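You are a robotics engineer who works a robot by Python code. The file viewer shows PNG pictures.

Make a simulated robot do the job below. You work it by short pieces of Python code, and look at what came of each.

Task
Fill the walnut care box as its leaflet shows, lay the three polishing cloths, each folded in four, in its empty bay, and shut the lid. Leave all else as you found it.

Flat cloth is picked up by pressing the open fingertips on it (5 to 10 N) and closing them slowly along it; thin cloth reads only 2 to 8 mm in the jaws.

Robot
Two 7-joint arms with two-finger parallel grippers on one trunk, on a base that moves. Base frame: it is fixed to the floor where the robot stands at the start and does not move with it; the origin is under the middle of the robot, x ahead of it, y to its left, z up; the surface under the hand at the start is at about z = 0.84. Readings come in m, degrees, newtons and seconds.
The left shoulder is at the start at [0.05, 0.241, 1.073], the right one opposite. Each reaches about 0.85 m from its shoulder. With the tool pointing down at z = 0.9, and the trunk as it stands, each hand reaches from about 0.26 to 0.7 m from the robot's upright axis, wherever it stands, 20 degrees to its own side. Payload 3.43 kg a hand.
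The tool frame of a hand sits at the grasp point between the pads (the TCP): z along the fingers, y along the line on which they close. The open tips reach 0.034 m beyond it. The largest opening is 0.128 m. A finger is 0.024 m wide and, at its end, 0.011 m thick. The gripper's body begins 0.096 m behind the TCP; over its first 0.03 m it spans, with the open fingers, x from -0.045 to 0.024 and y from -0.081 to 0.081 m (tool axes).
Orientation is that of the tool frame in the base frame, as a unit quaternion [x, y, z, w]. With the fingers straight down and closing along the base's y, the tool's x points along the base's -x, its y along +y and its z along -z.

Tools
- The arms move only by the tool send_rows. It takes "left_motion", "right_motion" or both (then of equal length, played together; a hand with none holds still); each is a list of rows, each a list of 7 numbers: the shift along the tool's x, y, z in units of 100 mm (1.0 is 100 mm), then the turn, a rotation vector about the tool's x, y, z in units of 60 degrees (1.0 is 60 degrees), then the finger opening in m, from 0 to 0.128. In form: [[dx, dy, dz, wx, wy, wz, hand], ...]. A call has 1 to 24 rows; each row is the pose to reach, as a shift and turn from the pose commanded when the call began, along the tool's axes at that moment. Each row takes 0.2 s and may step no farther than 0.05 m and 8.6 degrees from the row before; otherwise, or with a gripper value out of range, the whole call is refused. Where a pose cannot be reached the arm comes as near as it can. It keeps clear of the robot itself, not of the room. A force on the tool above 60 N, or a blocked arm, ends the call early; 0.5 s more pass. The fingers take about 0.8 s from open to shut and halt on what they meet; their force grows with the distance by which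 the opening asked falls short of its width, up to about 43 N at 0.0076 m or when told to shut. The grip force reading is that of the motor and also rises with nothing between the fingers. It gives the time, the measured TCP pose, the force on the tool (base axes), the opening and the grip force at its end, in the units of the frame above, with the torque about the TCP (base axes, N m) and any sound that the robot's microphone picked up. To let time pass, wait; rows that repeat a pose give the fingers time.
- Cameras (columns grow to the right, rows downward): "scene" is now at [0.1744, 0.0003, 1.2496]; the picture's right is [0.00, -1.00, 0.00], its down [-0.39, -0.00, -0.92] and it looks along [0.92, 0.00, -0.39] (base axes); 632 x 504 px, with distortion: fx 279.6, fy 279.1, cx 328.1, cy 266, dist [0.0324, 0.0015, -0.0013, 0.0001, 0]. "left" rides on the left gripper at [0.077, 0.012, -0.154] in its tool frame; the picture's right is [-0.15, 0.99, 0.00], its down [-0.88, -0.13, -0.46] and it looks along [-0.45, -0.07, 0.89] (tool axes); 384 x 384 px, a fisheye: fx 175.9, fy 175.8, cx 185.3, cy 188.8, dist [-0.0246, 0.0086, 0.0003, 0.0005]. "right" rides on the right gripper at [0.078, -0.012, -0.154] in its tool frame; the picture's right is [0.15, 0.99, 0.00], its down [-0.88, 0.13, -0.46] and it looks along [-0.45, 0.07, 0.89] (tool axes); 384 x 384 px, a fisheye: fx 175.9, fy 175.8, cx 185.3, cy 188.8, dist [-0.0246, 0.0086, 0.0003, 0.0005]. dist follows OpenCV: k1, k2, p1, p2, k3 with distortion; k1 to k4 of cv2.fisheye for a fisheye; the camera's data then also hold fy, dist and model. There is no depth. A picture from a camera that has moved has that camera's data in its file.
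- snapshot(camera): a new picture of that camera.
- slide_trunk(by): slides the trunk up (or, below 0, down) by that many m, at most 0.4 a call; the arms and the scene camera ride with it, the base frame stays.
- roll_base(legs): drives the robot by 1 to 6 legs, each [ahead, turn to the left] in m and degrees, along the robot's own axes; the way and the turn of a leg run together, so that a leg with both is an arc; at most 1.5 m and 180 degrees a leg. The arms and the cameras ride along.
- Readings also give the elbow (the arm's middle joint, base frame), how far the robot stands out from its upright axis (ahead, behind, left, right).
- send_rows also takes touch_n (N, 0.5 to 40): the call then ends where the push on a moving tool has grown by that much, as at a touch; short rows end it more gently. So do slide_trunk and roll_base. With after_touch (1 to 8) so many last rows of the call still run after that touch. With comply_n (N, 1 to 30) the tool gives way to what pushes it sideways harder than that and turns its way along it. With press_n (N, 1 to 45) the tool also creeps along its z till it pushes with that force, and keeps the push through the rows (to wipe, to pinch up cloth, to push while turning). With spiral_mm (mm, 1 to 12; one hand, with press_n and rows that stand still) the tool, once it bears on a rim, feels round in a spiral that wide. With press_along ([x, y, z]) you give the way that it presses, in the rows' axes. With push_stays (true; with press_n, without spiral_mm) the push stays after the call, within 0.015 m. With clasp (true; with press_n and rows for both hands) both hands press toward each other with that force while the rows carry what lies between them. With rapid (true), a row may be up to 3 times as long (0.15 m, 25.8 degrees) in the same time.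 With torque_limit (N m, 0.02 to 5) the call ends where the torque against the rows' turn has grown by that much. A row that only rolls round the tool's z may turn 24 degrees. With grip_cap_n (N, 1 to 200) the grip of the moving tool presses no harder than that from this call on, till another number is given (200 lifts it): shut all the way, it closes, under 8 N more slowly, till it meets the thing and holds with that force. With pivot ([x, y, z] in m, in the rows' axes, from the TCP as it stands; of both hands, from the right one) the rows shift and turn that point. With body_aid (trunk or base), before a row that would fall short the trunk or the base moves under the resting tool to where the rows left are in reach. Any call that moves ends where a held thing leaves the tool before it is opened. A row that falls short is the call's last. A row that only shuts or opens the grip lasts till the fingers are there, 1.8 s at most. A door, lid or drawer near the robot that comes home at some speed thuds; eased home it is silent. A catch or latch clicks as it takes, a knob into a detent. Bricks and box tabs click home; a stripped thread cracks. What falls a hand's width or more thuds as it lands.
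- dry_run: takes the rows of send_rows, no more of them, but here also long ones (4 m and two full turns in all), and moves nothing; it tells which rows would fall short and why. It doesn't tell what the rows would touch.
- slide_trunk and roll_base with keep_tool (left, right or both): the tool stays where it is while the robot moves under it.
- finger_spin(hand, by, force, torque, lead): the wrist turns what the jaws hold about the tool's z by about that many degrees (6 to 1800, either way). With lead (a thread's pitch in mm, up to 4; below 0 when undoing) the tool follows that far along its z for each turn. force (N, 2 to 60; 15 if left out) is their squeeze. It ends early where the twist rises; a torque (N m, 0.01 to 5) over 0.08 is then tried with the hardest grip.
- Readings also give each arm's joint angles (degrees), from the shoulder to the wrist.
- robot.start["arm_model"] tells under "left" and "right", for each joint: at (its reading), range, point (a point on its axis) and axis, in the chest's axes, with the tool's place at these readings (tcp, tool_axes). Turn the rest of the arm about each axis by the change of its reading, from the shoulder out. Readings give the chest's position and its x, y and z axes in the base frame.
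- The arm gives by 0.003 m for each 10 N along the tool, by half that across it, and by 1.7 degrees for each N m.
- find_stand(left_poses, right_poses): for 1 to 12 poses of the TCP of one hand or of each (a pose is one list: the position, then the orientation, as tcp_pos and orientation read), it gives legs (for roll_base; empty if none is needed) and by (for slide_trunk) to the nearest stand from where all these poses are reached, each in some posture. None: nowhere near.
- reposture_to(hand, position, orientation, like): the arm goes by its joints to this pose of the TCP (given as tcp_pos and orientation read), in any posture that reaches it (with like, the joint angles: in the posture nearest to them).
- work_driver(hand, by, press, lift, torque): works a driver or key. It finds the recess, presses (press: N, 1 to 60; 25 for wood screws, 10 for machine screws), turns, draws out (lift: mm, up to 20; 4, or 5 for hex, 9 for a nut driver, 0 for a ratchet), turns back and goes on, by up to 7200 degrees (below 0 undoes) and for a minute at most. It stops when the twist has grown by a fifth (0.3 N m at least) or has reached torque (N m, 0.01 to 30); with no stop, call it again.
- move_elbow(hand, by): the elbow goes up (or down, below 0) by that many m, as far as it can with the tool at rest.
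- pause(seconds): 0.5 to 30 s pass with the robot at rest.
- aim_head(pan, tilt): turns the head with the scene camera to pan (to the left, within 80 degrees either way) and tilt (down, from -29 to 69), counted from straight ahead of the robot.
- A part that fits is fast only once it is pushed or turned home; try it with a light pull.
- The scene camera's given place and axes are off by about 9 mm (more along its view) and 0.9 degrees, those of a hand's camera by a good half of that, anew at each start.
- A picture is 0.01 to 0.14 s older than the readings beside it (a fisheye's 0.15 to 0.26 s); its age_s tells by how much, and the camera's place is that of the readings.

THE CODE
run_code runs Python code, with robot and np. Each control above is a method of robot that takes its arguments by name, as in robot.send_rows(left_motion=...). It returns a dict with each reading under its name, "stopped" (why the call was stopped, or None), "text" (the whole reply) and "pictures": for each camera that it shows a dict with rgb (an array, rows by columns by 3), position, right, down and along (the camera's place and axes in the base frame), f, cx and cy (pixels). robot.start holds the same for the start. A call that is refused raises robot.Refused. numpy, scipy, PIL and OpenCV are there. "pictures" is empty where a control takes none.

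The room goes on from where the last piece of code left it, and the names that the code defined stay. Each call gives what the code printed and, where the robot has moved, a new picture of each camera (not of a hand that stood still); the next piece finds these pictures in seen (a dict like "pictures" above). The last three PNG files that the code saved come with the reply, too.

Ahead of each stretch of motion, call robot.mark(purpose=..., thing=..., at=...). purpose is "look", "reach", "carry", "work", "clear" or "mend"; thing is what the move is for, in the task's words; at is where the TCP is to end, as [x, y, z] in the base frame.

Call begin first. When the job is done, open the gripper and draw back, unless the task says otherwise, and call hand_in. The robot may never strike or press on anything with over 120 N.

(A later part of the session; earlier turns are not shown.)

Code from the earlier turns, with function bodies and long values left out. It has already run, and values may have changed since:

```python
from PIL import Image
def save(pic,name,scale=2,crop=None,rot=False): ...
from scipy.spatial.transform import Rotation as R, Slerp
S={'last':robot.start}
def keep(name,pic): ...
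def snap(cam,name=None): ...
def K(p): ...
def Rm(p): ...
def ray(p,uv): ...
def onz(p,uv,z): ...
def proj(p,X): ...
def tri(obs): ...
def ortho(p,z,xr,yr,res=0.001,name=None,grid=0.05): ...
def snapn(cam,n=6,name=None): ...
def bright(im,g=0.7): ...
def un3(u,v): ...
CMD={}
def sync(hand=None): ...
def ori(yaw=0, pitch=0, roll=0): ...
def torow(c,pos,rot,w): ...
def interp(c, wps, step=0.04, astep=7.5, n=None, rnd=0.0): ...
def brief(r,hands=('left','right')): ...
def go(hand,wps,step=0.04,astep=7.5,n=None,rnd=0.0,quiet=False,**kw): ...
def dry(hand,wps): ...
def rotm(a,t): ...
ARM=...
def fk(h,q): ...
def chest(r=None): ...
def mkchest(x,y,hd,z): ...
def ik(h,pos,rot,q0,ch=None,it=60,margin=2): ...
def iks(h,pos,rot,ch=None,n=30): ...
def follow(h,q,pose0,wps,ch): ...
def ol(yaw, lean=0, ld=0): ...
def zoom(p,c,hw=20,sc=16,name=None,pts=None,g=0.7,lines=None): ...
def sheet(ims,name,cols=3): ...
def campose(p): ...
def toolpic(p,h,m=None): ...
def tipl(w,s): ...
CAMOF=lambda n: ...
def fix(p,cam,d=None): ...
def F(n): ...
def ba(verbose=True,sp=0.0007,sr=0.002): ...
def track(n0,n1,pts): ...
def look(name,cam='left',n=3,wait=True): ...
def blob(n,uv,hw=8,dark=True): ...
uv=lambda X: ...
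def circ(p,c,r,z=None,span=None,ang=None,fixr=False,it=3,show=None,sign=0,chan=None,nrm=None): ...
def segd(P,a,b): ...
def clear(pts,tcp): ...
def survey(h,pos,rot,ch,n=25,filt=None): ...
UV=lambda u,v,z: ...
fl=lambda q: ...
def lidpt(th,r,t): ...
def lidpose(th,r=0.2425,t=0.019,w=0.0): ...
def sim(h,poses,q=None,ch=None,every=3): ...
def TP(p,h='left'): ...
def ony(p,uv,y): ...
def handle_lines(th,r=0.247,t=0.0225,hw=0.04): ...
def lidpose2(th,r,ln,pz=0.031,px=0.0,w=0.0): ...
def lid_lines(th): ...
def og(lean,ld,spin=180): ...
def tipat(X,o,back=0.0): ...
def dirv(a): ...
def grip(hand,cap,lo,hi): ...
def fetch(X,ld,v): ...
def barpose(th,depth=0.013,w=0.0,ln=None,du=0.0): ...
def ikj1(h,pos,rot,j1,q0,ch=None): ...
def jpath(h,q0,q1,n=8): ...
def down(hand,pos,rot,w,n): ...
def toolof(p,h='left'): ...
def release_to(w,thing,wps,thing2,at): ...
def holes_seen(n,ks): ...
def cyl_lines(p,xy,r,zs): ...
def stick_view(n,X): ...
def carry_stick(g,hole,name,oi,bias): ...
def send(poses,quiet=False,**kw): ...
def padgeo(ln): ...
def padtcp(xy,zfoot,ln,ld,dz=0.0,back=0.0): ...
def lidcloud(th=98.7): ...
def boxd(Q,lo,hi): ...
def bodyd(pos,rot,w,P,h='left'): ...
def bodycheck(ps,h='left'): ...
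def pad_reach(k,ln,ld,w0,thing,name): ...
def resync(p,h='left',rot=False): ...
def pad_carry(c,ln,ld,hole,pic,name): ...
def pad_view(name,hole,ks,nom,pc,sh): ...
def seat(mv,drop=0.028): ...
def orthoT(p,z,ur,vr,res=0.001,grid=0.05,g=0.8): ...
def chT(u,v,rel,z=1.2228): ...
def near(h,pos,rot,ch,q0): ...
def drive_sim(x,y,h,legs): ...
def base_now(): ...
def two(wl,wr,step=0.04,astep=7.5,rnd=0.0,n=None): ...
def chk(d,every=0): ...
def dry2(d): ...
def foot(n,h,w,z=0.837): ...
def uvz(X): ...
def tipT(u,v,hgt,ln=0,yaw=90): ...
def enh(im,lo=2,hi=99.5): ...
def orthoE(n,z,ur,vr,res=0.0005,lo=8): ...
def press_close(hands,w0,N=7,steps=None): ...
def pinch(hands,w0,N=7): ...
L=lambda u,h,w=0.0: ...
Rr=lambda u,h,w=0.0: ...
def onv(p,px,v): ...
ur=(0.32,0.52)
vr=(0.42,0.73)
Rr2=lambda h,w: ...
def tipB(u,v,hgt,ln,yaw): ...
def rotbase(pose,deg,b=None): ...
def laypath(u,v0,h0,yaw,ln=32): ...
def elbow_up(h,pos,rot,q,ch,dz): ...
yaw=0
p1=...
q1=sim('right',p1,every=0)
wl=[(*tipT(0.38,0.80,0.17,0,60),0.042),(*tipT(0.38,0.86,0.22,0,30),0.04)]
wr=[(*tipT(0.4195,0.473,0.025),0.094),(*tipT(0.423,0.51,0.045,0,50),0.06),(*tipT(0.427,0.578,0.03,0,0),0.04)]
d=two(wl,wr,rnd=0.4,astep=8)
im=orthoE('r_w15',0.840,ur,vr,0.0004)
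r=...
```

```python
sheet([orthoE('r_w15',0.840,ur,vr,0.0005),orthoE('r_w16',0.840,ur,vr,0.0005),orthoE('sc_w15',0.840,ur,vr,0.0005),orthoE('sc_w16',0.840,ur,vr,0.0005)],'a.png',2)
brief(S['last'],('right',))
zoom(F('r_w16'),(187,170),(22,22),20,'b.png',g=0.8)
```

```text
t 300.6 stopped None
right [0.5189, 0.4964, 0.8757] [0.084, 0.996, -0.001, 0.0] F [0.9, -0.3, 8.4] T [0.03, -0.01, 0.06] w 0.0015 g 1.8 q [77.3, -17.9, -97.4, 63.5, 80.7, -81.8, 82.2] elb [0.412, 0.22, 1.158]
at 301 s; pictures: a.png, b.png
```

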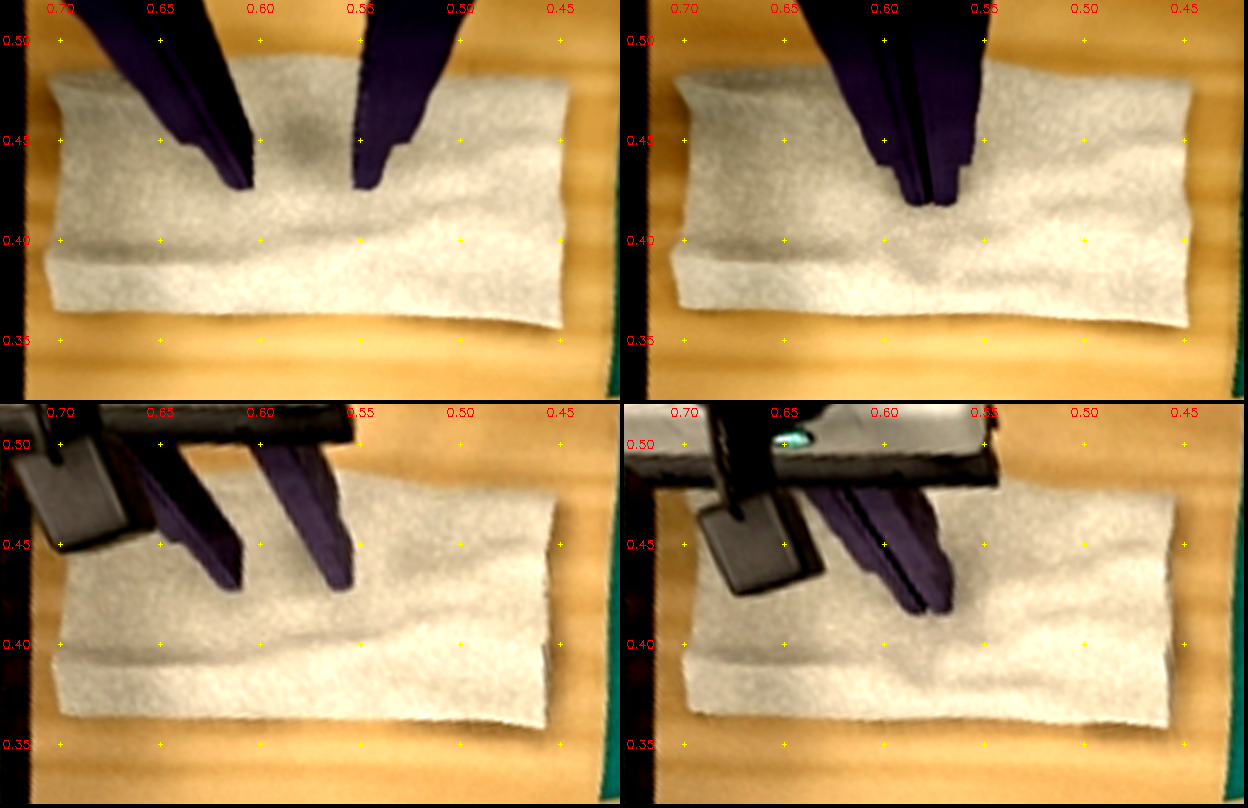

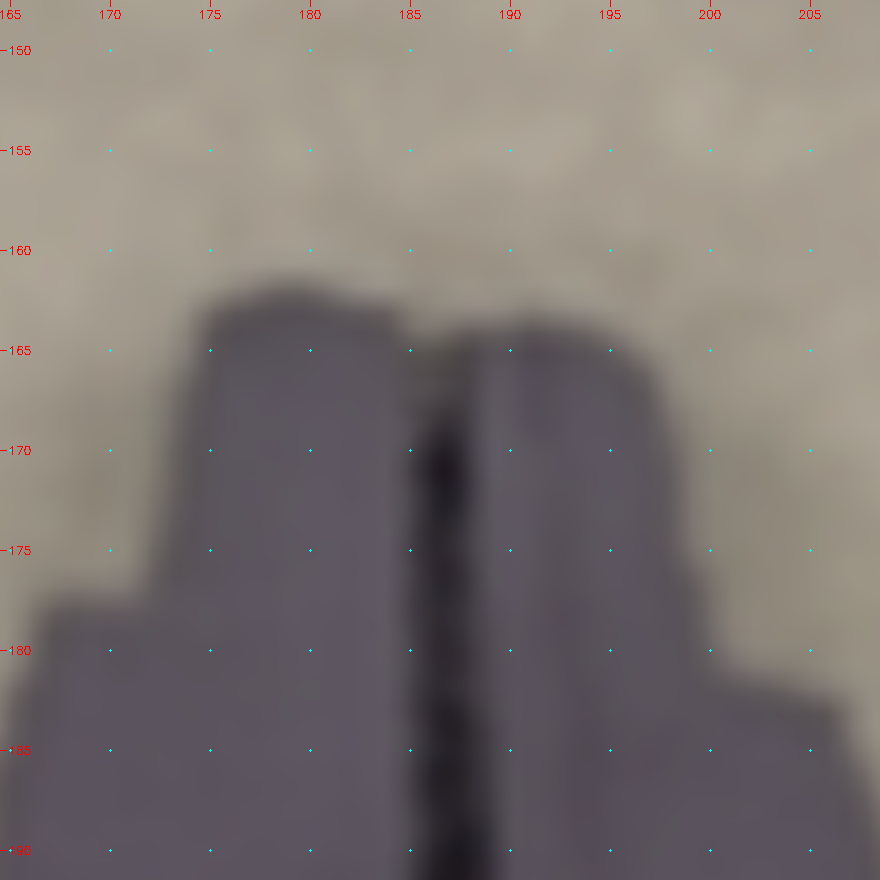

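```python
CMD['right'][0]=np.array(S['last']['right_tcp_pos'])
robot.mark(purpose='mend',thing='white polishing cloth',at=list(map(float,tipT(0.438,0.576,0.0,0,0)[0])))
r=send({'right':[(*tipT(0.428,0.576,0.012,0,0),0.0),(*tipT(0.434,0.576,0.014,0,0),0.044),(*tipT(0.438,0.576,0.011,0,0),0.044),(*tipT(0.438,0.576,0.005,0,0),0.044)]},quiet=True)
rot=CMD['right'][1]
r=send({'right':[(CMD['right'][0],rot,w) for w in (0.044,0.044,0.044,0.038,0.032,0.026)]},press_n=10)
pr=look('r_w17','right')
sheet([orthoE('r_w16',0.840,ur,vr,0.0005),orthoE('r_w17',0.840,ur,vr,0.0005)],'a.png',2)
```

```text
t 302.2 stopped None
right [0.5273, 0.4929, 0.8828] [0.084, 0.996, 0.003, -0.001] F [0.1, 1.9, -0.1] T [-0.41, -0.01, -0.05] w 0.0441 g 0.1 q [77.9, -17.4, -96.3, 63.0, 81.0, -82.2, 80.8] elb [0.413, 0.217, 1.161]
  > right hand out of reach, approached as far as the arm can: row 1 (row 1: the arm would meet the robot's body; short by 0.0 m and 0.0 degrees)
  > right joints allow a turn about the tool's z of: [90.0, -250.0]
at 303 s; pictures: scene, right, a.png
```

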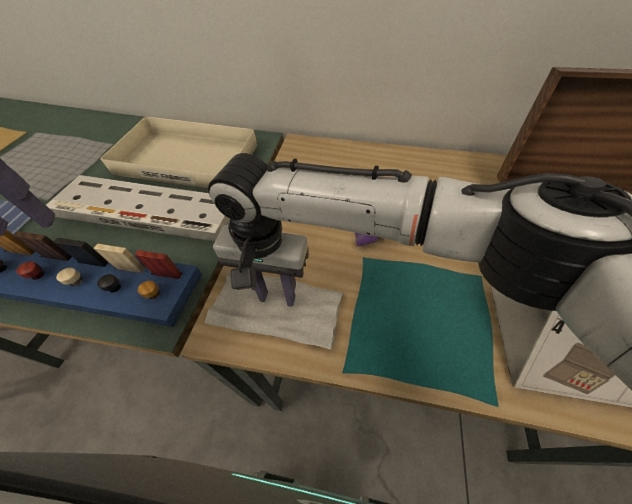

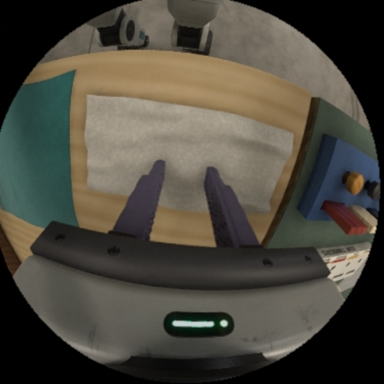

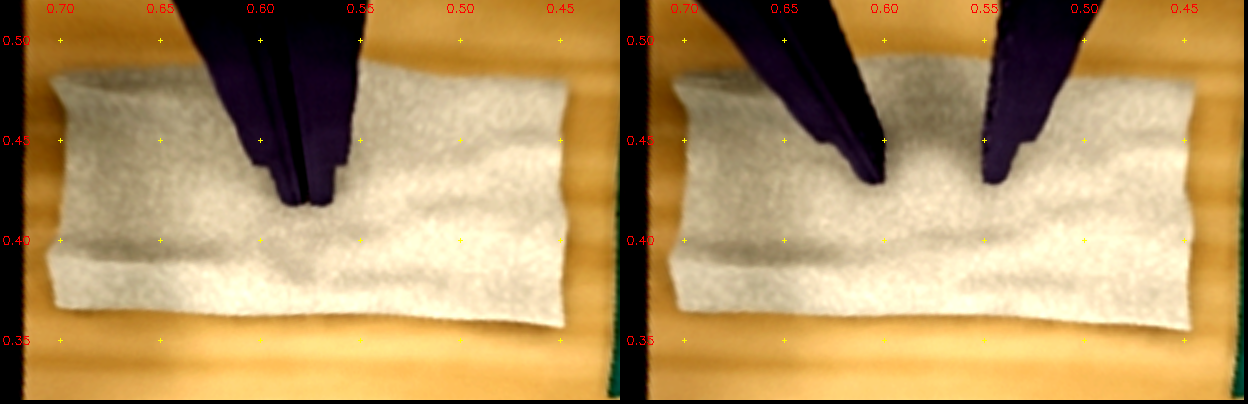

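```python
r=robot.move_elbow(hand='right',by=0.07); S['last']=r; brief(r,('right',))
CMD['right']=[tipT(0.438,0.576,0.0075,0,0)[0],rot,0.044]
print(np.round(uvz(np.array(r['right_tcp_pos'])),4))
dry('right',[(*tipT(0.438,0.576,-0.003,0,0),0.044)])
```

```text
t 303.5 stopped None
right [0.5273, 0.4932, 0.883] [0.084, 0.996, 0.002, -0.001] F [0.0, 0.0, -0.2] T [0.01, -0.1, -0.01] w 0.0441 g 0.1 q [81.7, -18.1, -101.5, 62.8, 87.1, -78.3, 81.2] elb [0.416, 0.22, 1.18]
  > right hand out of reach, approached as far as the arm can: row 1
[0.4367 0.575  0.883 ]
every row is in reach
at 303 s; pictures: scene
```

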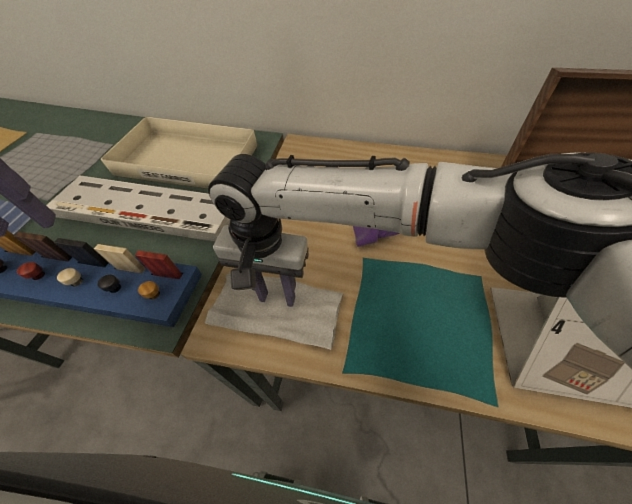

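```python
robot.mark(purpose='reach',thing='white polishing cloth',at=list(map(float,CMD['right'][0])))
r=robot.roll_base(legs=[[0,30]],keep_tool='right'); S['last']=r; brief(r); sync()
CMD['right'][2]=0.044
print(base_now(),np.round(uvz(np.array(r['right_tcp_pos'])),4), np.round(uvz(np.array([*base_now()[:2],0])),3))
```

```text
t 308.6 stopped None
left [0.2728, 0.9386, 1.0942] [-0.43, 0.903, 0.004, -0.007] F [0.2, 0.6, 1.3] T [-0.08, -0.14, -0.22] w 0.0388 g 0.1 q [98.2, 88.8, -78.2, 113.3, -81.6, 109.2, -123.2] elb [-0.008, 0.948, 1.233]
right [0.5269, 0.4952, 0.8826] [0.08, 0.997, 0.004, 0.0] F [-0.4, 0.8, -1.1] T [-0.14, 0.03, -0.01] w 0.0441 g 0.0 q [85.2, 21.7, -103.6, 98.4, 83.1, -75.1, 107.2] elb [0.547, 0.204, 1.196]
(np.float64(0.1089), np.float64(0.4044), np.float64(19.918982171320327)) [0.4359 0.5769 0.8826] [0.039 0.417 0.   ]
at 309 s; pictures: scene, left
```

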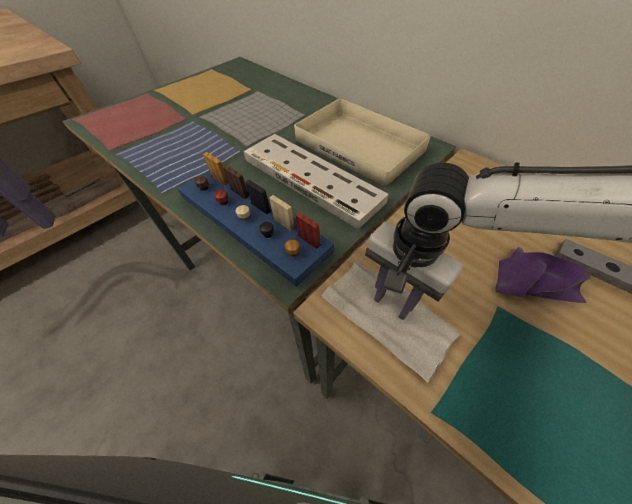

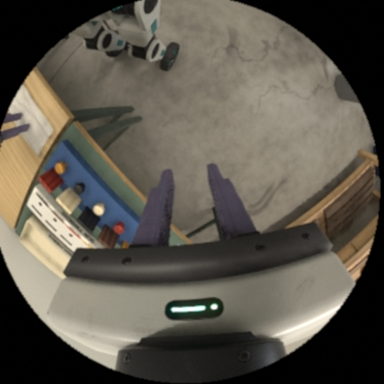

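```python
P,rot=tipT(0.438,0.576,0.005,0,0)
robot.mark(purpose='reach',thing='white polishing cloth',at=list(map(float,P)))
r=send({'right':[(P,rot,w) for w in (0.044,0.044,0.044,0.038,0.032,0.026)]},press_n=10)
pr=look('r_w17','right')
sheet([orthoE('r_w16',0.840,ur,vr,0.0005),orthoE('r_w17',0.840,ur,vr,0.0005)],'a.png',2)
```

```text
t 310.3 stopped None
right [0.5289, 0.4948, 0.8756] [0.086, 0.996, -0.001, 0.001] F [-0.8, 1.2, 10.6] T [-0.23, -0.01, 0.0] w 0.0247 g 1.7 q [84.3, 21.3, -103.9, 97.1, 82.6, -75.0, 107.2] elb [0.547, 0.206, 1.192]
  > right joints allow a turn about the tool's z of: [60.0, -280.0]
at 311 s; pictures: scene, right, a.png
```

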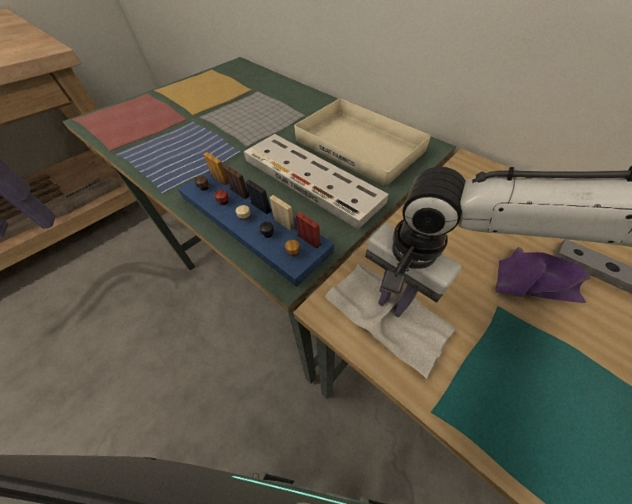

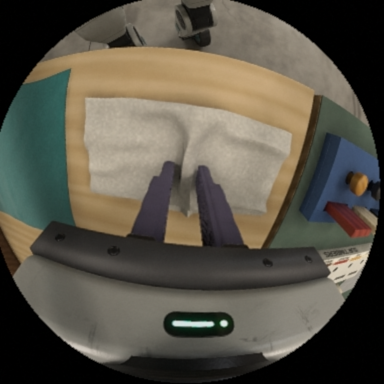

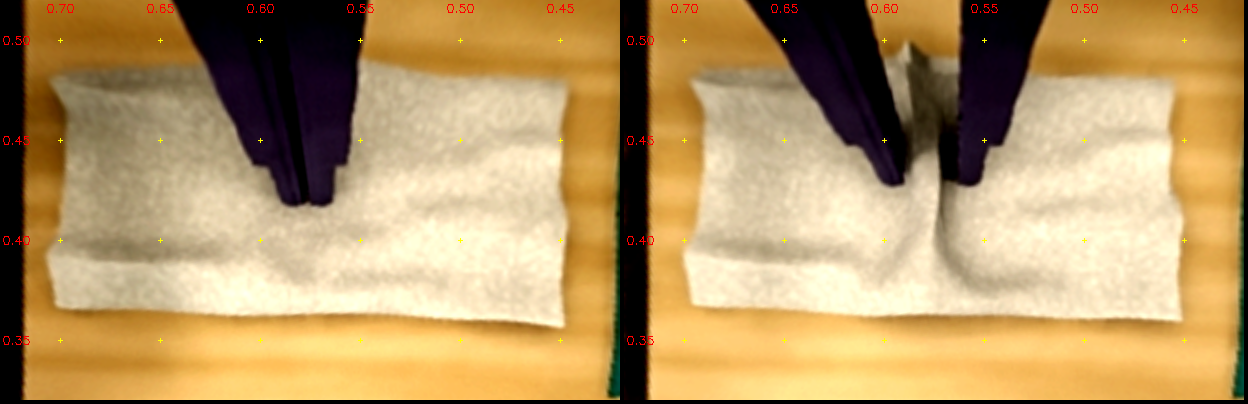

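```python
CMD['right'][0]=np.array(S['last']['right_tcp_pos']); P=CMD['right'][0].copy()
r=send({'right':[(P,rot,w) for w in (0.019,0.013,0.0,0.0)]},press_n=10)
CMD['right']=[np.array(r['right_tcp_pos']),rot,0.0]
if r['right_width']>0.002:
    robot.mark(purpose='work',thing='white polishing cloth',at=list(map(float,tipT(0.445,0.565,0.15,0,0)[0])))
    r=go('right',[(*tipT(0.438,0.576,0.11,0,0),0.0),(*tipT(0.445,0.565,0.15,0,0),0.0)],step=0.022)
pr=look('r_w18','right'); ps=snapn('scene',3,'sc_w18'); pl=snapn('left',3,'l_w18')
zoom(F('sc_w18'),(400,300),(60,55),8,'a.png',g=0.9)
sheet([zoom(F('r_w18'),(187,150),(50,50),7,g=1.0),zoom(F('l_w18'),(50,130),(50,50),7,g=1.0)],'b.png',2)
```

```text
t 312.0 stopped None
right [0.5295, 0.4961, 0.8757] [0.084, 0.996, 0.004, 0.0] F [-1.0, 2.5, 8.5] T [-0.02, -0.23, -0.04] w 0.0084 g 27.3 q [84.2, 21.6, -103.7, 97.3, 82.3, -74.6, 106.9] elb [0.547, 0.204, 1.191]
  > right joints allow a turn about the tool's z of: [70.0, -280.0]
t 314.3 stopped None
right [0.5337, 0.4797, 1.0199] [0.084, 0.996, 0.001, -0.001] F [-0.7, 0.3, -0.6] T [-0.04, -0.05, -0.08] w 0.0034 g 6.3 q [97.4, 26.4, -93.3, 102.8, 96.5, -88.4, 105.7] elb [0.546, 0.179, 1.261]
  > right joints allow a turn about the tool's z of: [70.0, -270.0]
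at 316 s; pictures: scene, right, a.png, b.png
```

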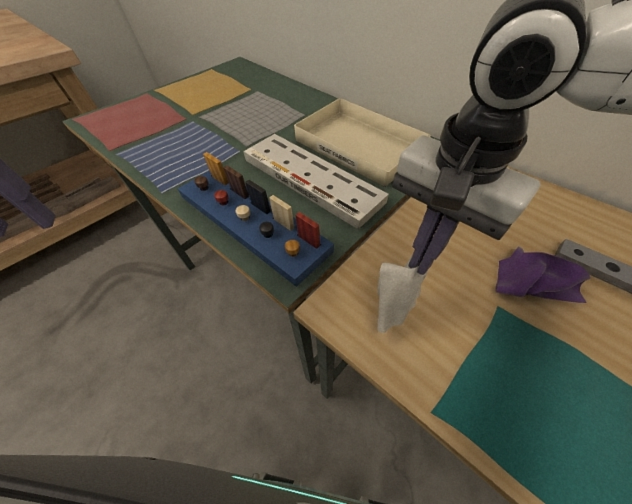

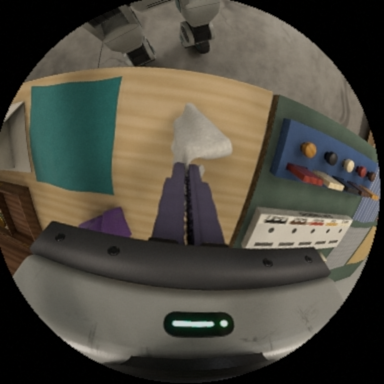

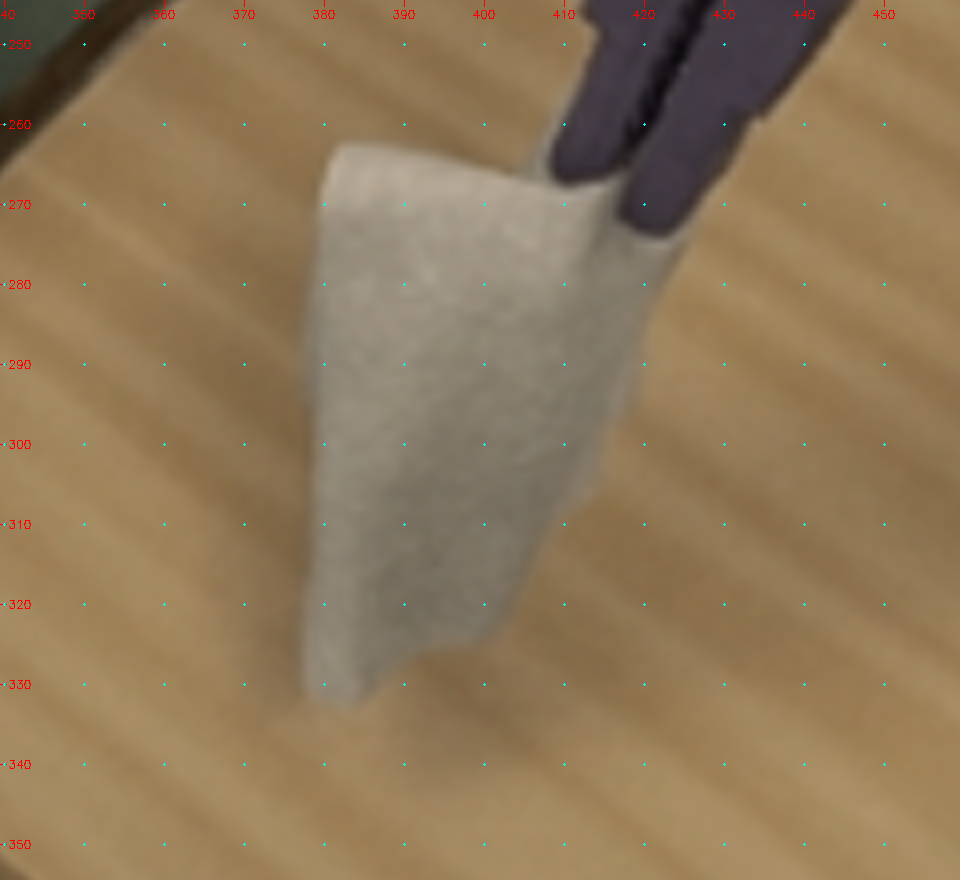

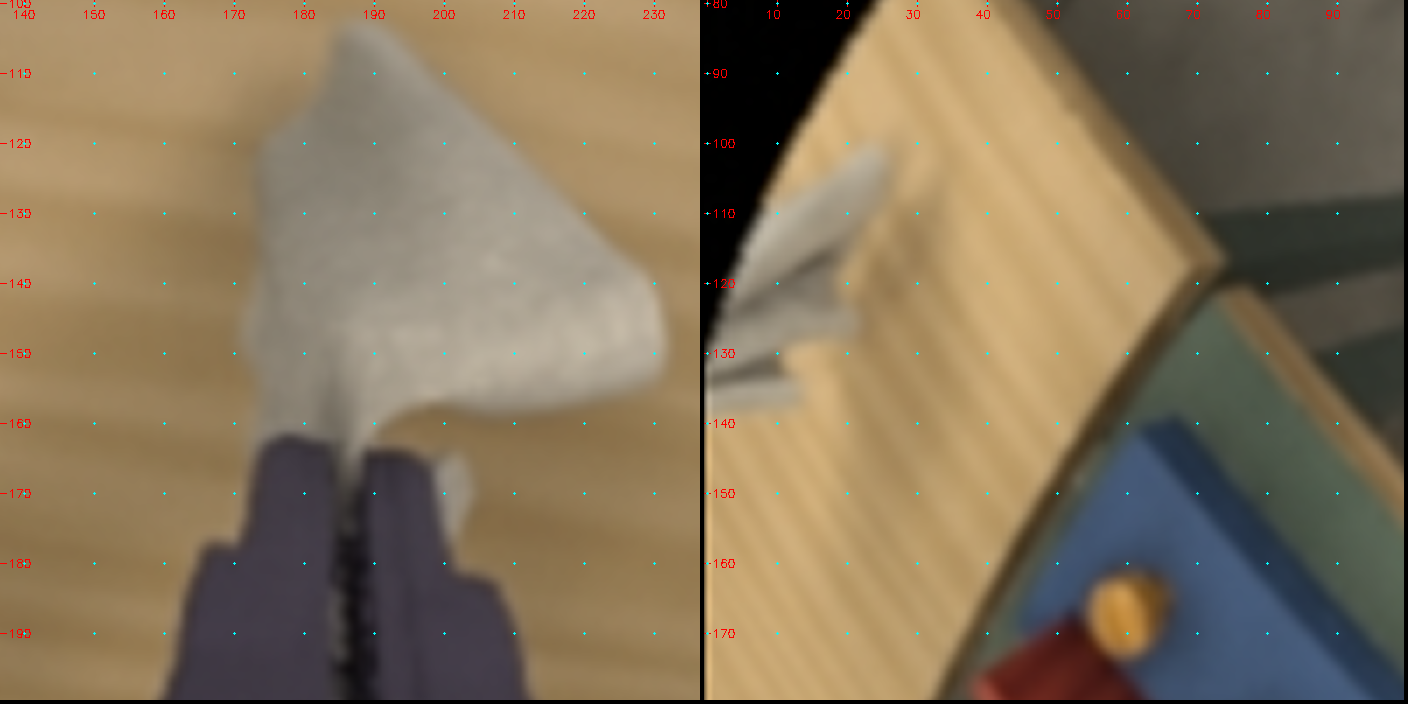

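```python
Sx,Rx,Lx=F('sc_w18'),F('r_w18'),F('l_w18')
tipn=uvz(np.array(S['last']['right_tcp_pos']))-[0,0,0.034]; print('tip',tipn.round(3))
def T(obs):
    X,e=tri(obs); print((uvz(X)-tipn).round(3),e)
T([(Sx,(381,265)),(Rx,(231,146))])
T([(Sx,(381,332)),(Rx,(187,103)),(Lx,(25,101))])
T([(Sx,(400,325)),(Rx,(175,119))])
T([(Sx,(413,306)),(Rx,(171.5,147))])
zoom(Lx,(20,120),(20,28),16,'a.png',g=0.8)
```

```text
tip [0.445 0.563 0.986]
[-0.039  0.044  0.   ] [0.0009, 0.0009]
[-0.076 -0.005 -0.118] [0.0007, 0.0036, 0.004]
[-0.049 -0.023 -0.109] [0.0003, 0.0003]
[-0.    -0.022 -0.113] [0.0007, 0.0007]
at 316 s; pictures: a.png
```

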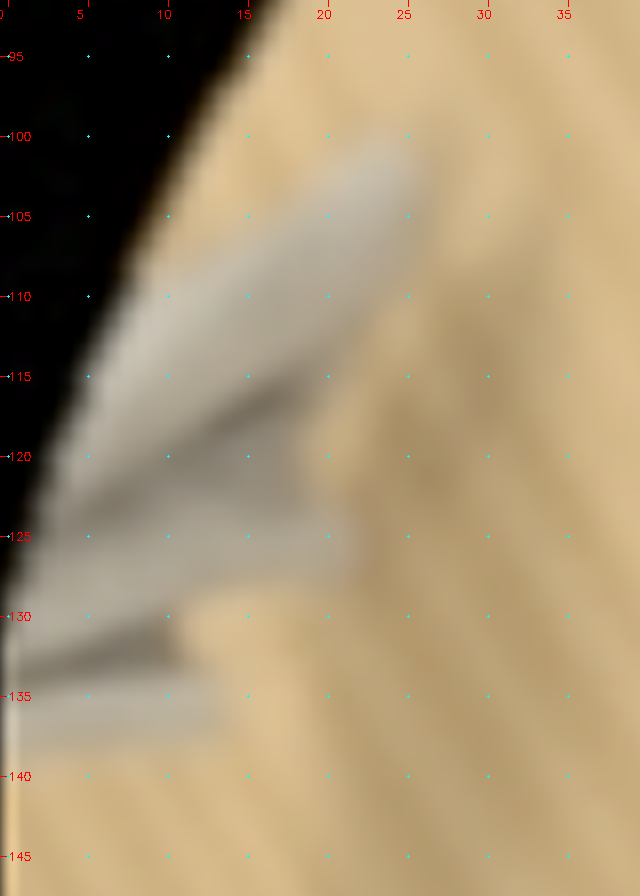

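```python
UB=0.718
w1=[(*tipB(0.56,0.42,0.185,0,0),0.0),(*tipB(0.70,0.17,0.185,6,0),0.0),(*tipB(UB,0.02,0.175,12,0),0.0)]
p1=interp(CMD['right'],w1,step=0.035,rnd=1.0); print(len(p1))
q=sim('right',p1,every=4); bodycheck(p1,'right')
def lay(h0,u=UB):
    return [(*tipB(u,-0.005,h0+0.135,14,0),0.0),(*tipB(u,-0.035,h0+0.122,15,0),0.0),(*tipB(u,-0.03,h0+0.10,18,0),0.0),(*tipB(u,-0.005,h0+0.066,23,0),0.0),(*tipB(u,0.03,h0+0.038,28,0),0.0),(*tipB(u,0.068,h0+0.02,32,0),0.0)]
p2=interp(list(p1[-1]),lay(0.007),step=0.02,rnd=0.4); print(len(p2))
sim('right',p2,q,every=3); bodycheck(p2,'right')
q2,_=elbow_up('right',p1[-1][0],p1[-1][1],q,chest(),0.05); print(q2.round(0)); sim('right',p2,q2,every=0)
dry2({'right':p1+p2})
```

```text
18
0 [0.55  0.45  1.027] [ 98.  32. -93. 104.  97. -89. 102.] 0.0 [0.54 0.15 1.26] [0.178 0.18  0.38 ]
4 [0.615 0.333 1.056] [101.  51. -92. 104.  98. -95.  83.] 0.0 [0.51 0.05 1.27] [0.162 0.163 0.279]
8 [0.664 0.205 1.06 ] [102.  64. -93.  97.  95. -99.  62.] 0.0 [ 0.47 -0.01  1.26] [0.16  0.16  0.198]
12 [0.711 0.076 1.06 ] [ 103.   71.  -95.   81.   89. -102.   39.] 0.0 [ 0.45 -0.03  1.25] [0.161 0.157 0.191]
16 [ 0.714 -0.06   1.052] [ 104.   76.  -97.   67.   80. -101.   19.] 0.0 [ 0.43 -0.05  1.25] [0.164 0.153 0.209]
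17 [ 0.712 -0.094  1.05 ] [ 104.   77.  -98.   63.   78. -100.   14.] 0.0 [ 0.42 -0.05  1.24] [0.164 0.151 0.212]
min clearance [0.16  0.151 0.183] max err 0.0 end q [ 104.   77.  -98.   63.   78. -100.   14.]
body: lid 0.094 leaflet 0.137
12
0 [ 0.71  -0.105  1.034] [102.  78. -99.  62.  78. -97.  13.] 0.0 [ 0.42 -0.06  1.24] [0.162 0.145 0.212]
3 [ 0.704 -0.145  0.998] [  98.   79. -101.   59.   77.  -91.   10.] 0.0 [ 0.41 -0.06  1.23] [0.158 0.129 0.211]
6 [ 0.709 -0.116  0.95 ] [  92.   76. -105.   65.   75.  -86.   21.] 0.0 [ 0.43 -0.05  1.22] [0.143 0.106 0.213]
9 [ 0.716 -0.071  0.914] [  88.   69. -108.   67.   72.  -86.   32.] 0.0 [ 0.46 -0.03  1.21] [0.123 0.089 0.217]
11 [ 0.722 -0.036  0.897] [  85.   63. -109.   66.   71.  -87.   38.] 0.0 [ 0.48 -0.    1.21] [0.109 0.082 0.222]
min clearance [0.109 0.082 0.211] max err 0.0 end q [  85.   63. -109.   66.   71.  -87.   38.]
body: lid 0.067 leaflet 0.101
[ 137.   71. -147.   63.   96.  -89.   14.]
min clearance [0.155 0.118 0.211] max err 0.0 end q [ 105.   55. -145.   66.   90.  -75.   40.]
every row is in reach
at 316 s; pictures: scene
```

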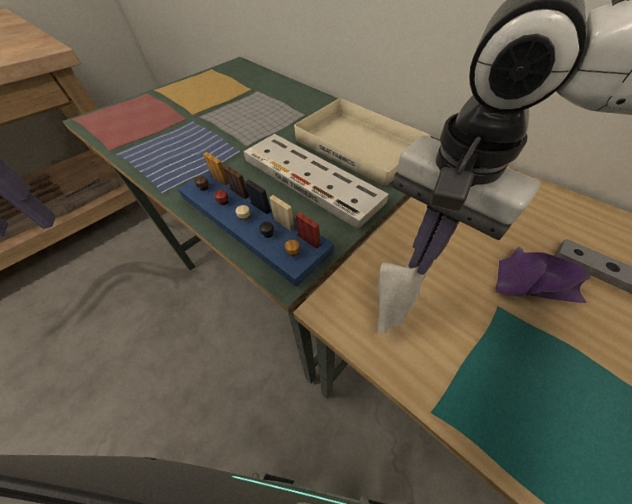

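```python
robot.mark(purpose='carry',thing='white polishing cloth',at=list(map(float,p1[-1][0])))
r=send({'right':p1})
r=robot.aim_head(pan=-45,tilt=50); S['last']=r
pr=look('r_w19','right'); ps=snapn('scene',3,'sc_w19')
q=np.array(S['last']['right_joint angles']); sim('right',p2,q,every=0)
bay=[UV(u,v,z) for z in (0.8435,0.886) for u,v in [(0.603,-0.046),(0.81,-0.046),(0.81,0.115),(0.603,0.115),(0.603,-0.046)]]
bay=np.array(bay)
p=F('r_w19'); zoom(p,(187,170),(80,70),6,'a.png',g=0.7,lines=[proj(p,bay[:5]),proj(p,bay[5:])])
```

```text
t 320.5 stopped None
right [0.7128, -0.0943, 1.0501] [0.082, 0.991, -0.102, -0.009] F [-0.3, 0.7, 0.4] T [-0.04, -0.11, 0.03] w 0.0034 g 6.1 q [102.5, 76.9, -95.6, 62.5, 78.0, -99.9, 13.2] elb [0.422, -0.055, 1.244]
  > right joints allow a turn about the tool's z of: [160.0, -180.0]
min clearance [0.108 0.081 0.211] max err 0.0 end q [  84.   63. -107.   66.   70.  -87.   38.]
at 323 s; pictures: scene, right, a.png
```

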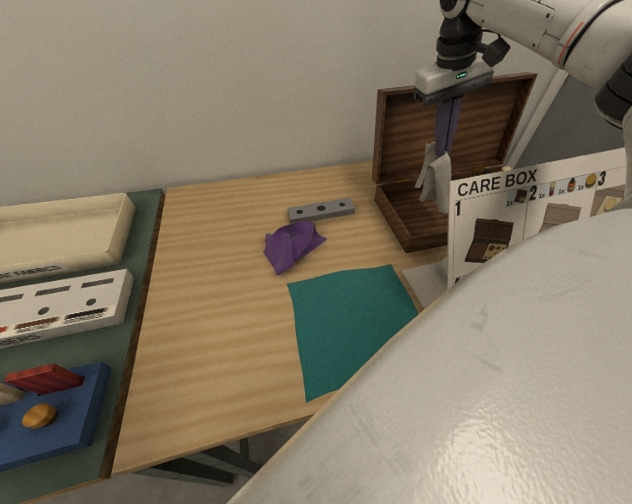

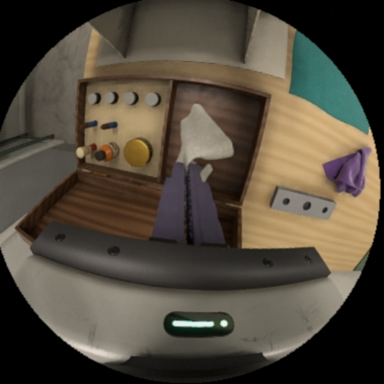

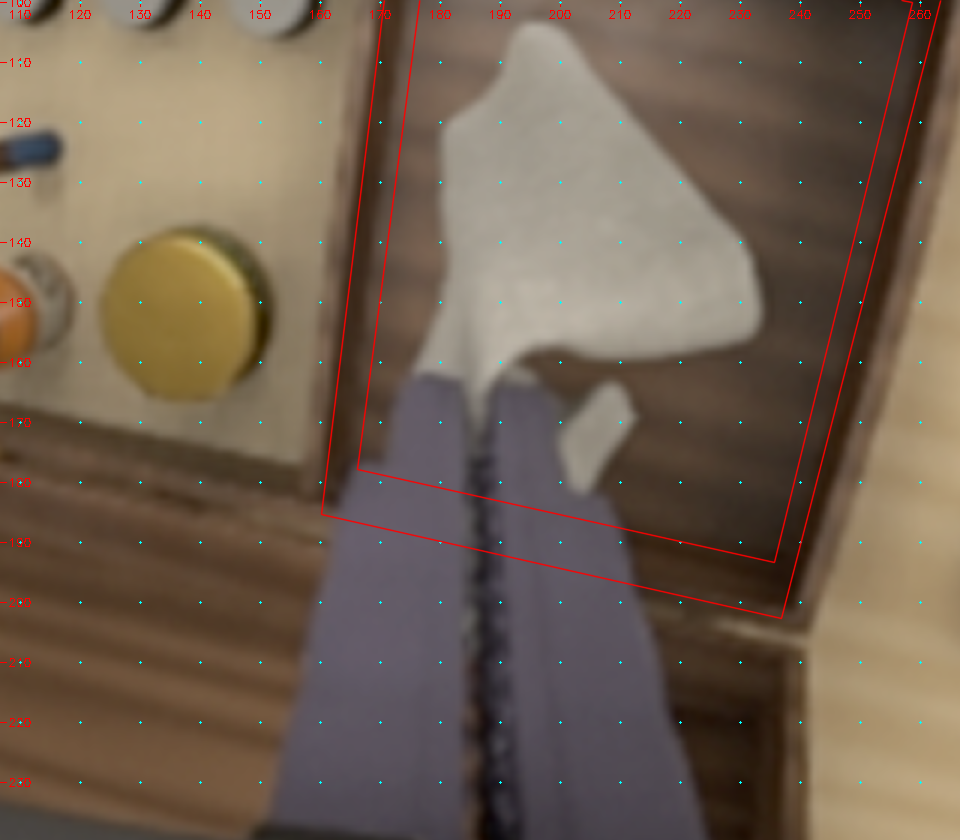

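```python
zoom(F('sc_w19'),(432,185),(36,45),11,'a.png',g=0.8)
```

```text
at 323 s; pictures: a.png
```

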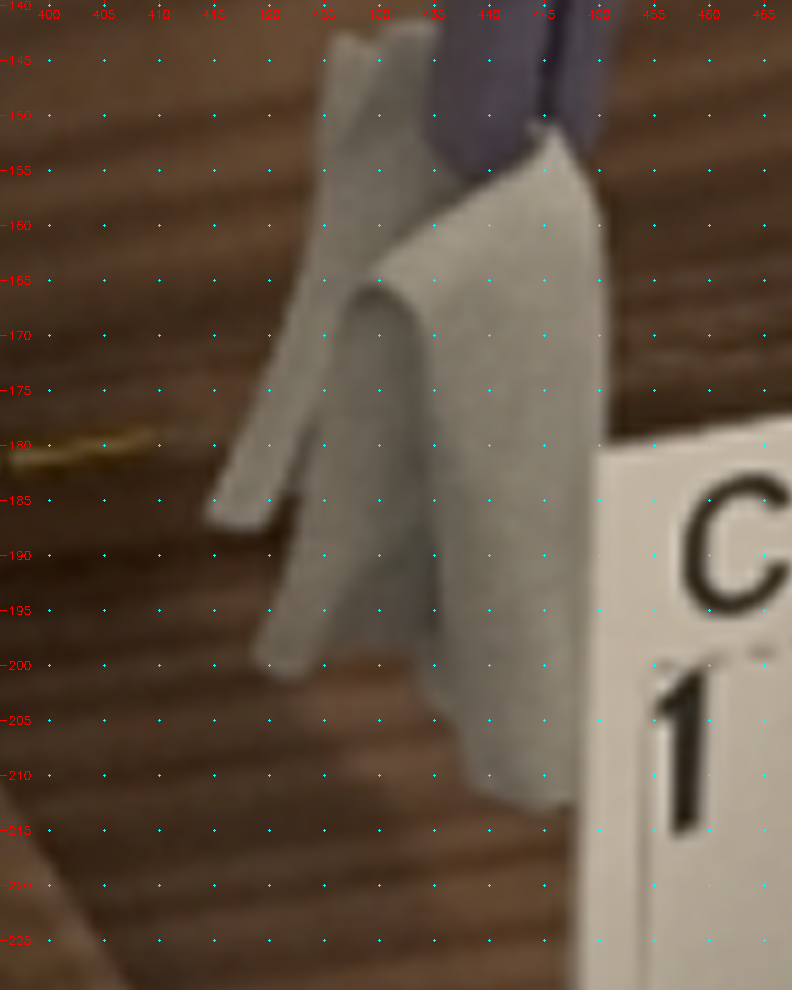

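```python
def tipof(r,h='right'): return np.array(r[h+'_tcp_pos'])+R.from_quat(r[h+'_orientation']).apply([0,0,0.034])
t19=tipof(S['last']); t18=UV(*tipn)
def sh(p,t): q=dict(p); q['position']=np.array(p['position'])-t; return q
A,B,C,D,E=sh(F('sc_w19'),t19),sh(F('r_w19'),t19),sh(F('l_w18'),t18),sh(F('sc_w18'),t18),sh(F('r_w18'),t18)
def T0(obs):
    X,e=tri(obs); print(uvz(X).round(3),e)
T0([(A,(421,200)),(C,(21,126))])
T0([(A,(416,187)),(C,(12,136)),(B,(210,165))])
T0([(A,(444,213)),(B,(196,104)),(C,(25,101))])
T0([(A,(429,164)),(B,(233,152))])
```

```text
[ 0.074 -0.036 -0.196] [0.0029, 0.0029]
[ 0.022  0.029 -0.098] [0.0042, 0.0096, 0.0063]
[-0.073 -0.011 -0.122] [0.0035, 0.0091, 0.0056]
[-0.032  0.048 -0.005] [0.0009, 0.0009]
at 323 s; pictures: none, as the robot has not moved
```

```python
for z in (-0.10,-0.11):
    print(z)
    for nm,p,px in [('A1',A,(421,200)),('A2',A,(416,187)),('A3',A,(430,199)),('A4',A,(435,204)),('A5',A,(444,213)),('C1',C,(21,126)),('C2',C,(12,136)),('C3',C,(25,101)),('C4',C,(19,120)),('B2',B,(210,165)),('B3',B,(203,181)),('B4',B,(196,104)),('B5',B,(181,120)),('E',E,(171.5,147))]:
        print(nm,uvz(onz(p,px,z).ravel()).round(3),end=' | ')
    print()
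```

```text
-0.1
A1 [-0.035  0.042 -0.1  ] | A2 [ 0.018  0.03  -0.1  ] | A3 [-0.037  0.019 -0.1  ] | A4 [-0.058  0.017 -0.1  ] | A5 [-0.094  0.013 -0.1  ] | C1 [-0.022  0.047 -0.1  ] | C2 [ 0.037  0.027 -0.1  ] | C3 [-0.088  0.014 -0.1  ] | C4 [-0.028  0.028 -0.1  ] | B2 [ 0.017  0.025 -0.1  ] | B3 [ 0.049  0.019 -0.1  ] | B4 [-0.078 -0.015 -0.1  ] | B5 [-0.049 -0.034 -0.1  ] | E [-0.003 -0.022 -0.1  ] | 
-0.11
A1 [-0.023  0.033 -0.11 ] | A2 [ 0.031  0.021 -0.11 ] | A3 [-0.025  0.01  -0.11 ] | A4 [-0.047  0.008 -0.11 ] | A5 [-0.084  0.003 -0.11 ] | C1 [-0.012  0.039 -0.11 ] | C2 [ 0.049  0.018 -0.11 ] | C3 [-0.08   0.005 -0.11 ] | C4 [-0.019  0.019 -0.11 ] | B2 [ 0.021  0.025 -0.11 ] | B3 [ 0.053  0.019 -0.11 ] | B4 [-0.079 -0.016 -0.11 ] | B5 [-0.048 -0.037 -0.11 ] | E [-0.    -0.022 -0.11 ] |
at 323 s; pictures: none, as the robot has not moved
```

```python
def lay2(h0,u=UB,ln=-15):
    return [(*tipB(u,0.12,0.18,4,0),0.0),(*tipB(u,0.165,0.165,0,0),0.0),(*tipB(u,0.155,0.135,0,0),0.0),(*tipB(u,0.10,0.105,ln*0.3,0),0.0),(*tipB(u,0.05,h0+0.06,ln*0.7,0),0.0),(*tipB(u,0.0,h0+0.024,ln,0),0.0)]
q=np.array(S['last']['right_joint angles'])
for ln in (-8,-15,-22):
    p2=interp(CMD['right'],lay2(0.007,ln=ln),step=0.025,rnd=0.6); print(ln,len(p2))
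    sim('right',p2,q,every=0); bodycheck(p2,'right')
    q2,_=elbow_up('right',CMD['right'][0],CMD['right'][1],q,chest(),0.025); sim('right',p2,q2,every=0)
```

```text
-8 15
min clearance [0.128 0.084 0.209] max err 0.0001 end q [ 79.  75. -97.  39. 111. -78. -10.]
body: lid 0.082 leaflet 0.099
min clearance [0.139 0.095 0.209] max err 0.0001 end q [  93.   74. -123.   39.  123.  -74.  -12.]
-15 15
min clearance [0.109 0.076 0.208] max err 0.0001 end q [ 75.  70. -95.  24. 121. -83. -21.]
body: lid 0.082 leaflet 0.099
min clearance [0.116 0.084 0.208] max err 0.0001 end q [  84.   69. -120.   24.  137.  -80.  -23.]
-22 15
min clearance [0.106 0.069 0.195] max err 0.013 end q [  71.   63. -106.    4.  142.  -90.  -33.]
body: lid 0.082 leaflet 0.098
min clearance [0.109 0.074 0.195] max err 0.0137 end q [  72.   62. -130.    4.  162.  -90.  -34.]
at 323 s; pictures: none, as the robot has not moved
```

```python
p2=interp(CMD['right'],lay2(0.007,ln=-8),step=0.025,rnd=0.6)
robot.mark(purpose='carry',thing='white polishing cloth',at=list(map(float,p2[-1][0])))
r=robot.move_elbow(hand='right',by=0.025); S['last']=r; brief(r,('right',))
sim('right',p2,every=0)
r=send({'right':p2[:11]})
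print(clear(ik('right',CMD['right'][0],CMD['right'][1],r['right_joint angles'])[2],CMD['right'][0]))
sim('right',p2[11:],every=0)
pr=look('r_w20','right'); ps=snapn('scene',3,'sc_w20')
zoom(F('sc_w20'),(410,205),(45,45),9,'a.png',g=0.8)
zoom(F('r_w20'),(200,160),(70,60),7,'b.png',g=0.8)
```

```text
t 323.9 stopped None
right [0.7131, -0.094, 1.0504] [0.082, 0.991, -0.103, -0.009] F [-0.7, 0.4, -1.5] T [-0.03, -0.07, 0.03] w 0.0034 g 6.4 q [121.9, 75.1, -122.6, 62.4, 86.2, -95.1, 13.9] elb [0.421, -0.053, 1.267]
min clearance [0.137 0.094 0.209] max err 0.0001 end q [  93.   74. -122.   39.  122.  -74.  -12.]
t 326.6 stopped None
right [0.7208, -0.0475, 0.9624] [0.084, 0.996, 0.031, 0.004] F [-0.3, 0.4, 0.0] T [0.01, 0.11, -0.11] w 0.0034 g 6.2 q [107.4, 77.1, -119.3, 61.6, 102.8, -80.1, 11.9] elb [0.42, -0.057, 1.241]
  > right joints allow a turn about the tool's z of: [160.0, -180.0]
[np.float64(0.162), np.float64(0.126), np.float64(0.213)]
min clearance [0.136 0.093 0.209] max err 0.0001 end q [  92.   74. -120.   39.  121.  -75.  -11.]
at 327 s; pictures: scene, right, a.png, b.png
```

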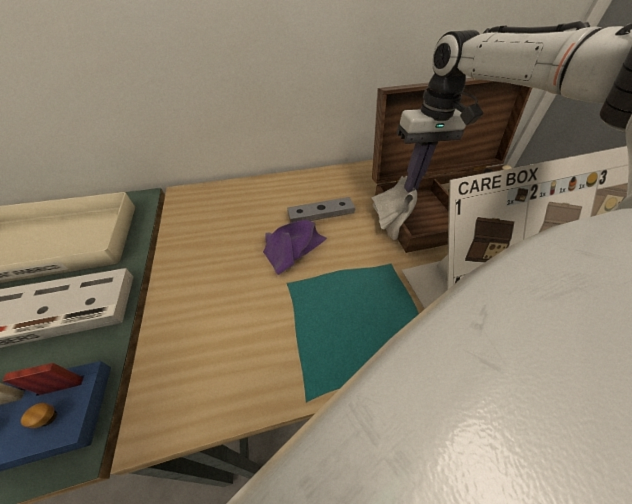

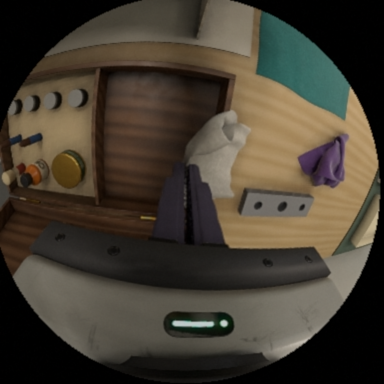

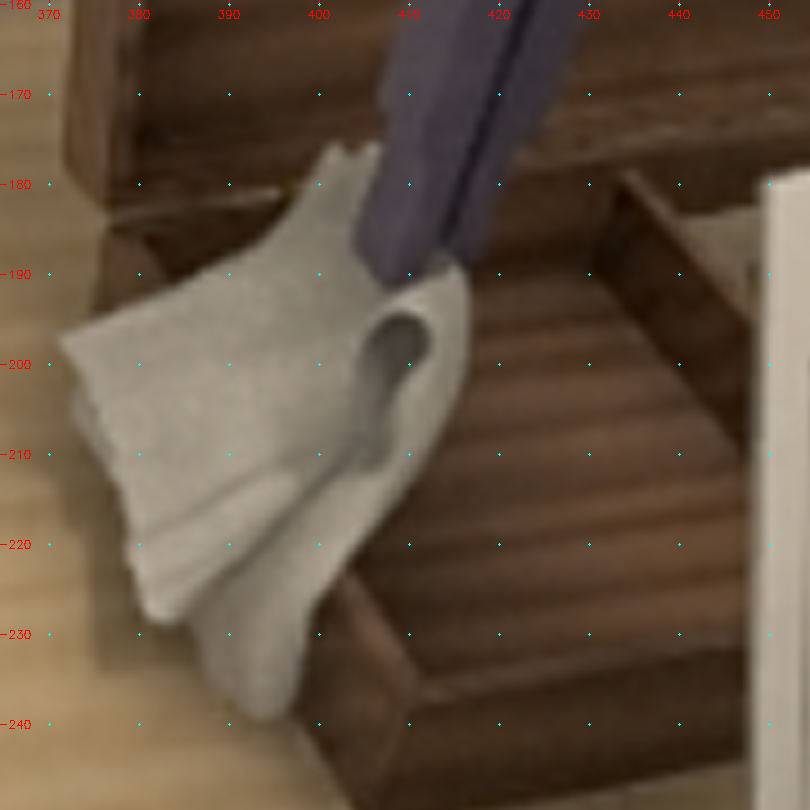

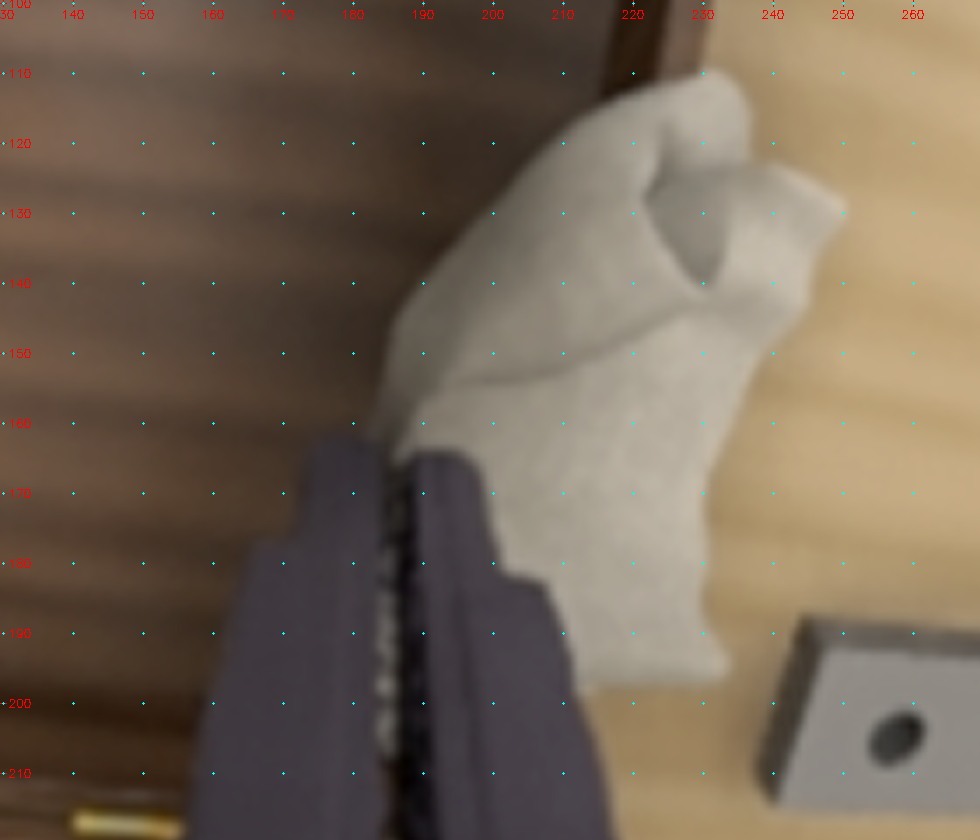

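```python
r=send({'right':p2[11:]})
print(clear(ik('right',CMD['right'][0],CMD['right'][1],r['right_joint angles'])[2],CMD['right'][0]))
pr=look('r_w21','right'); ps=snapn('scene',3,'sc_w21')
zoom(F('sc_w21'),(415,210),(40,40),10,'a.png',g=0.8)
zoom(F('r_w21'),(215,160),(70,70),7,'b.png',g=0.8)
bur=(0.58,0.83); bvr=(-0.07,0.14)
Image.fromarray(orthoT(F('r_w21'),0.85,bur,bvr,0.0004)).save('c.png')
```

```text
t 328.3 stopped None
right [0.7084, -0.1262, 0.9064] [0.084, 0.994, 0.071, 0.008] F [-1.2, 1.1, -0.2] T [-0.15, 0.01, -0.11] w 0.0034 g 6.0 q [90.6, 74.1, -117.5, 38.3, 120.2, -75.2, -11.7] elb [0.434, -0.046, 1.216]
  > right joints allow a turn about the tool's z of: [180.0, -160.0]
[np.float64(0.135), np.float64(0.092), np.float64(0.209)]
at 329 s; pictures: scene, right, a.png, b.png, c.png
```

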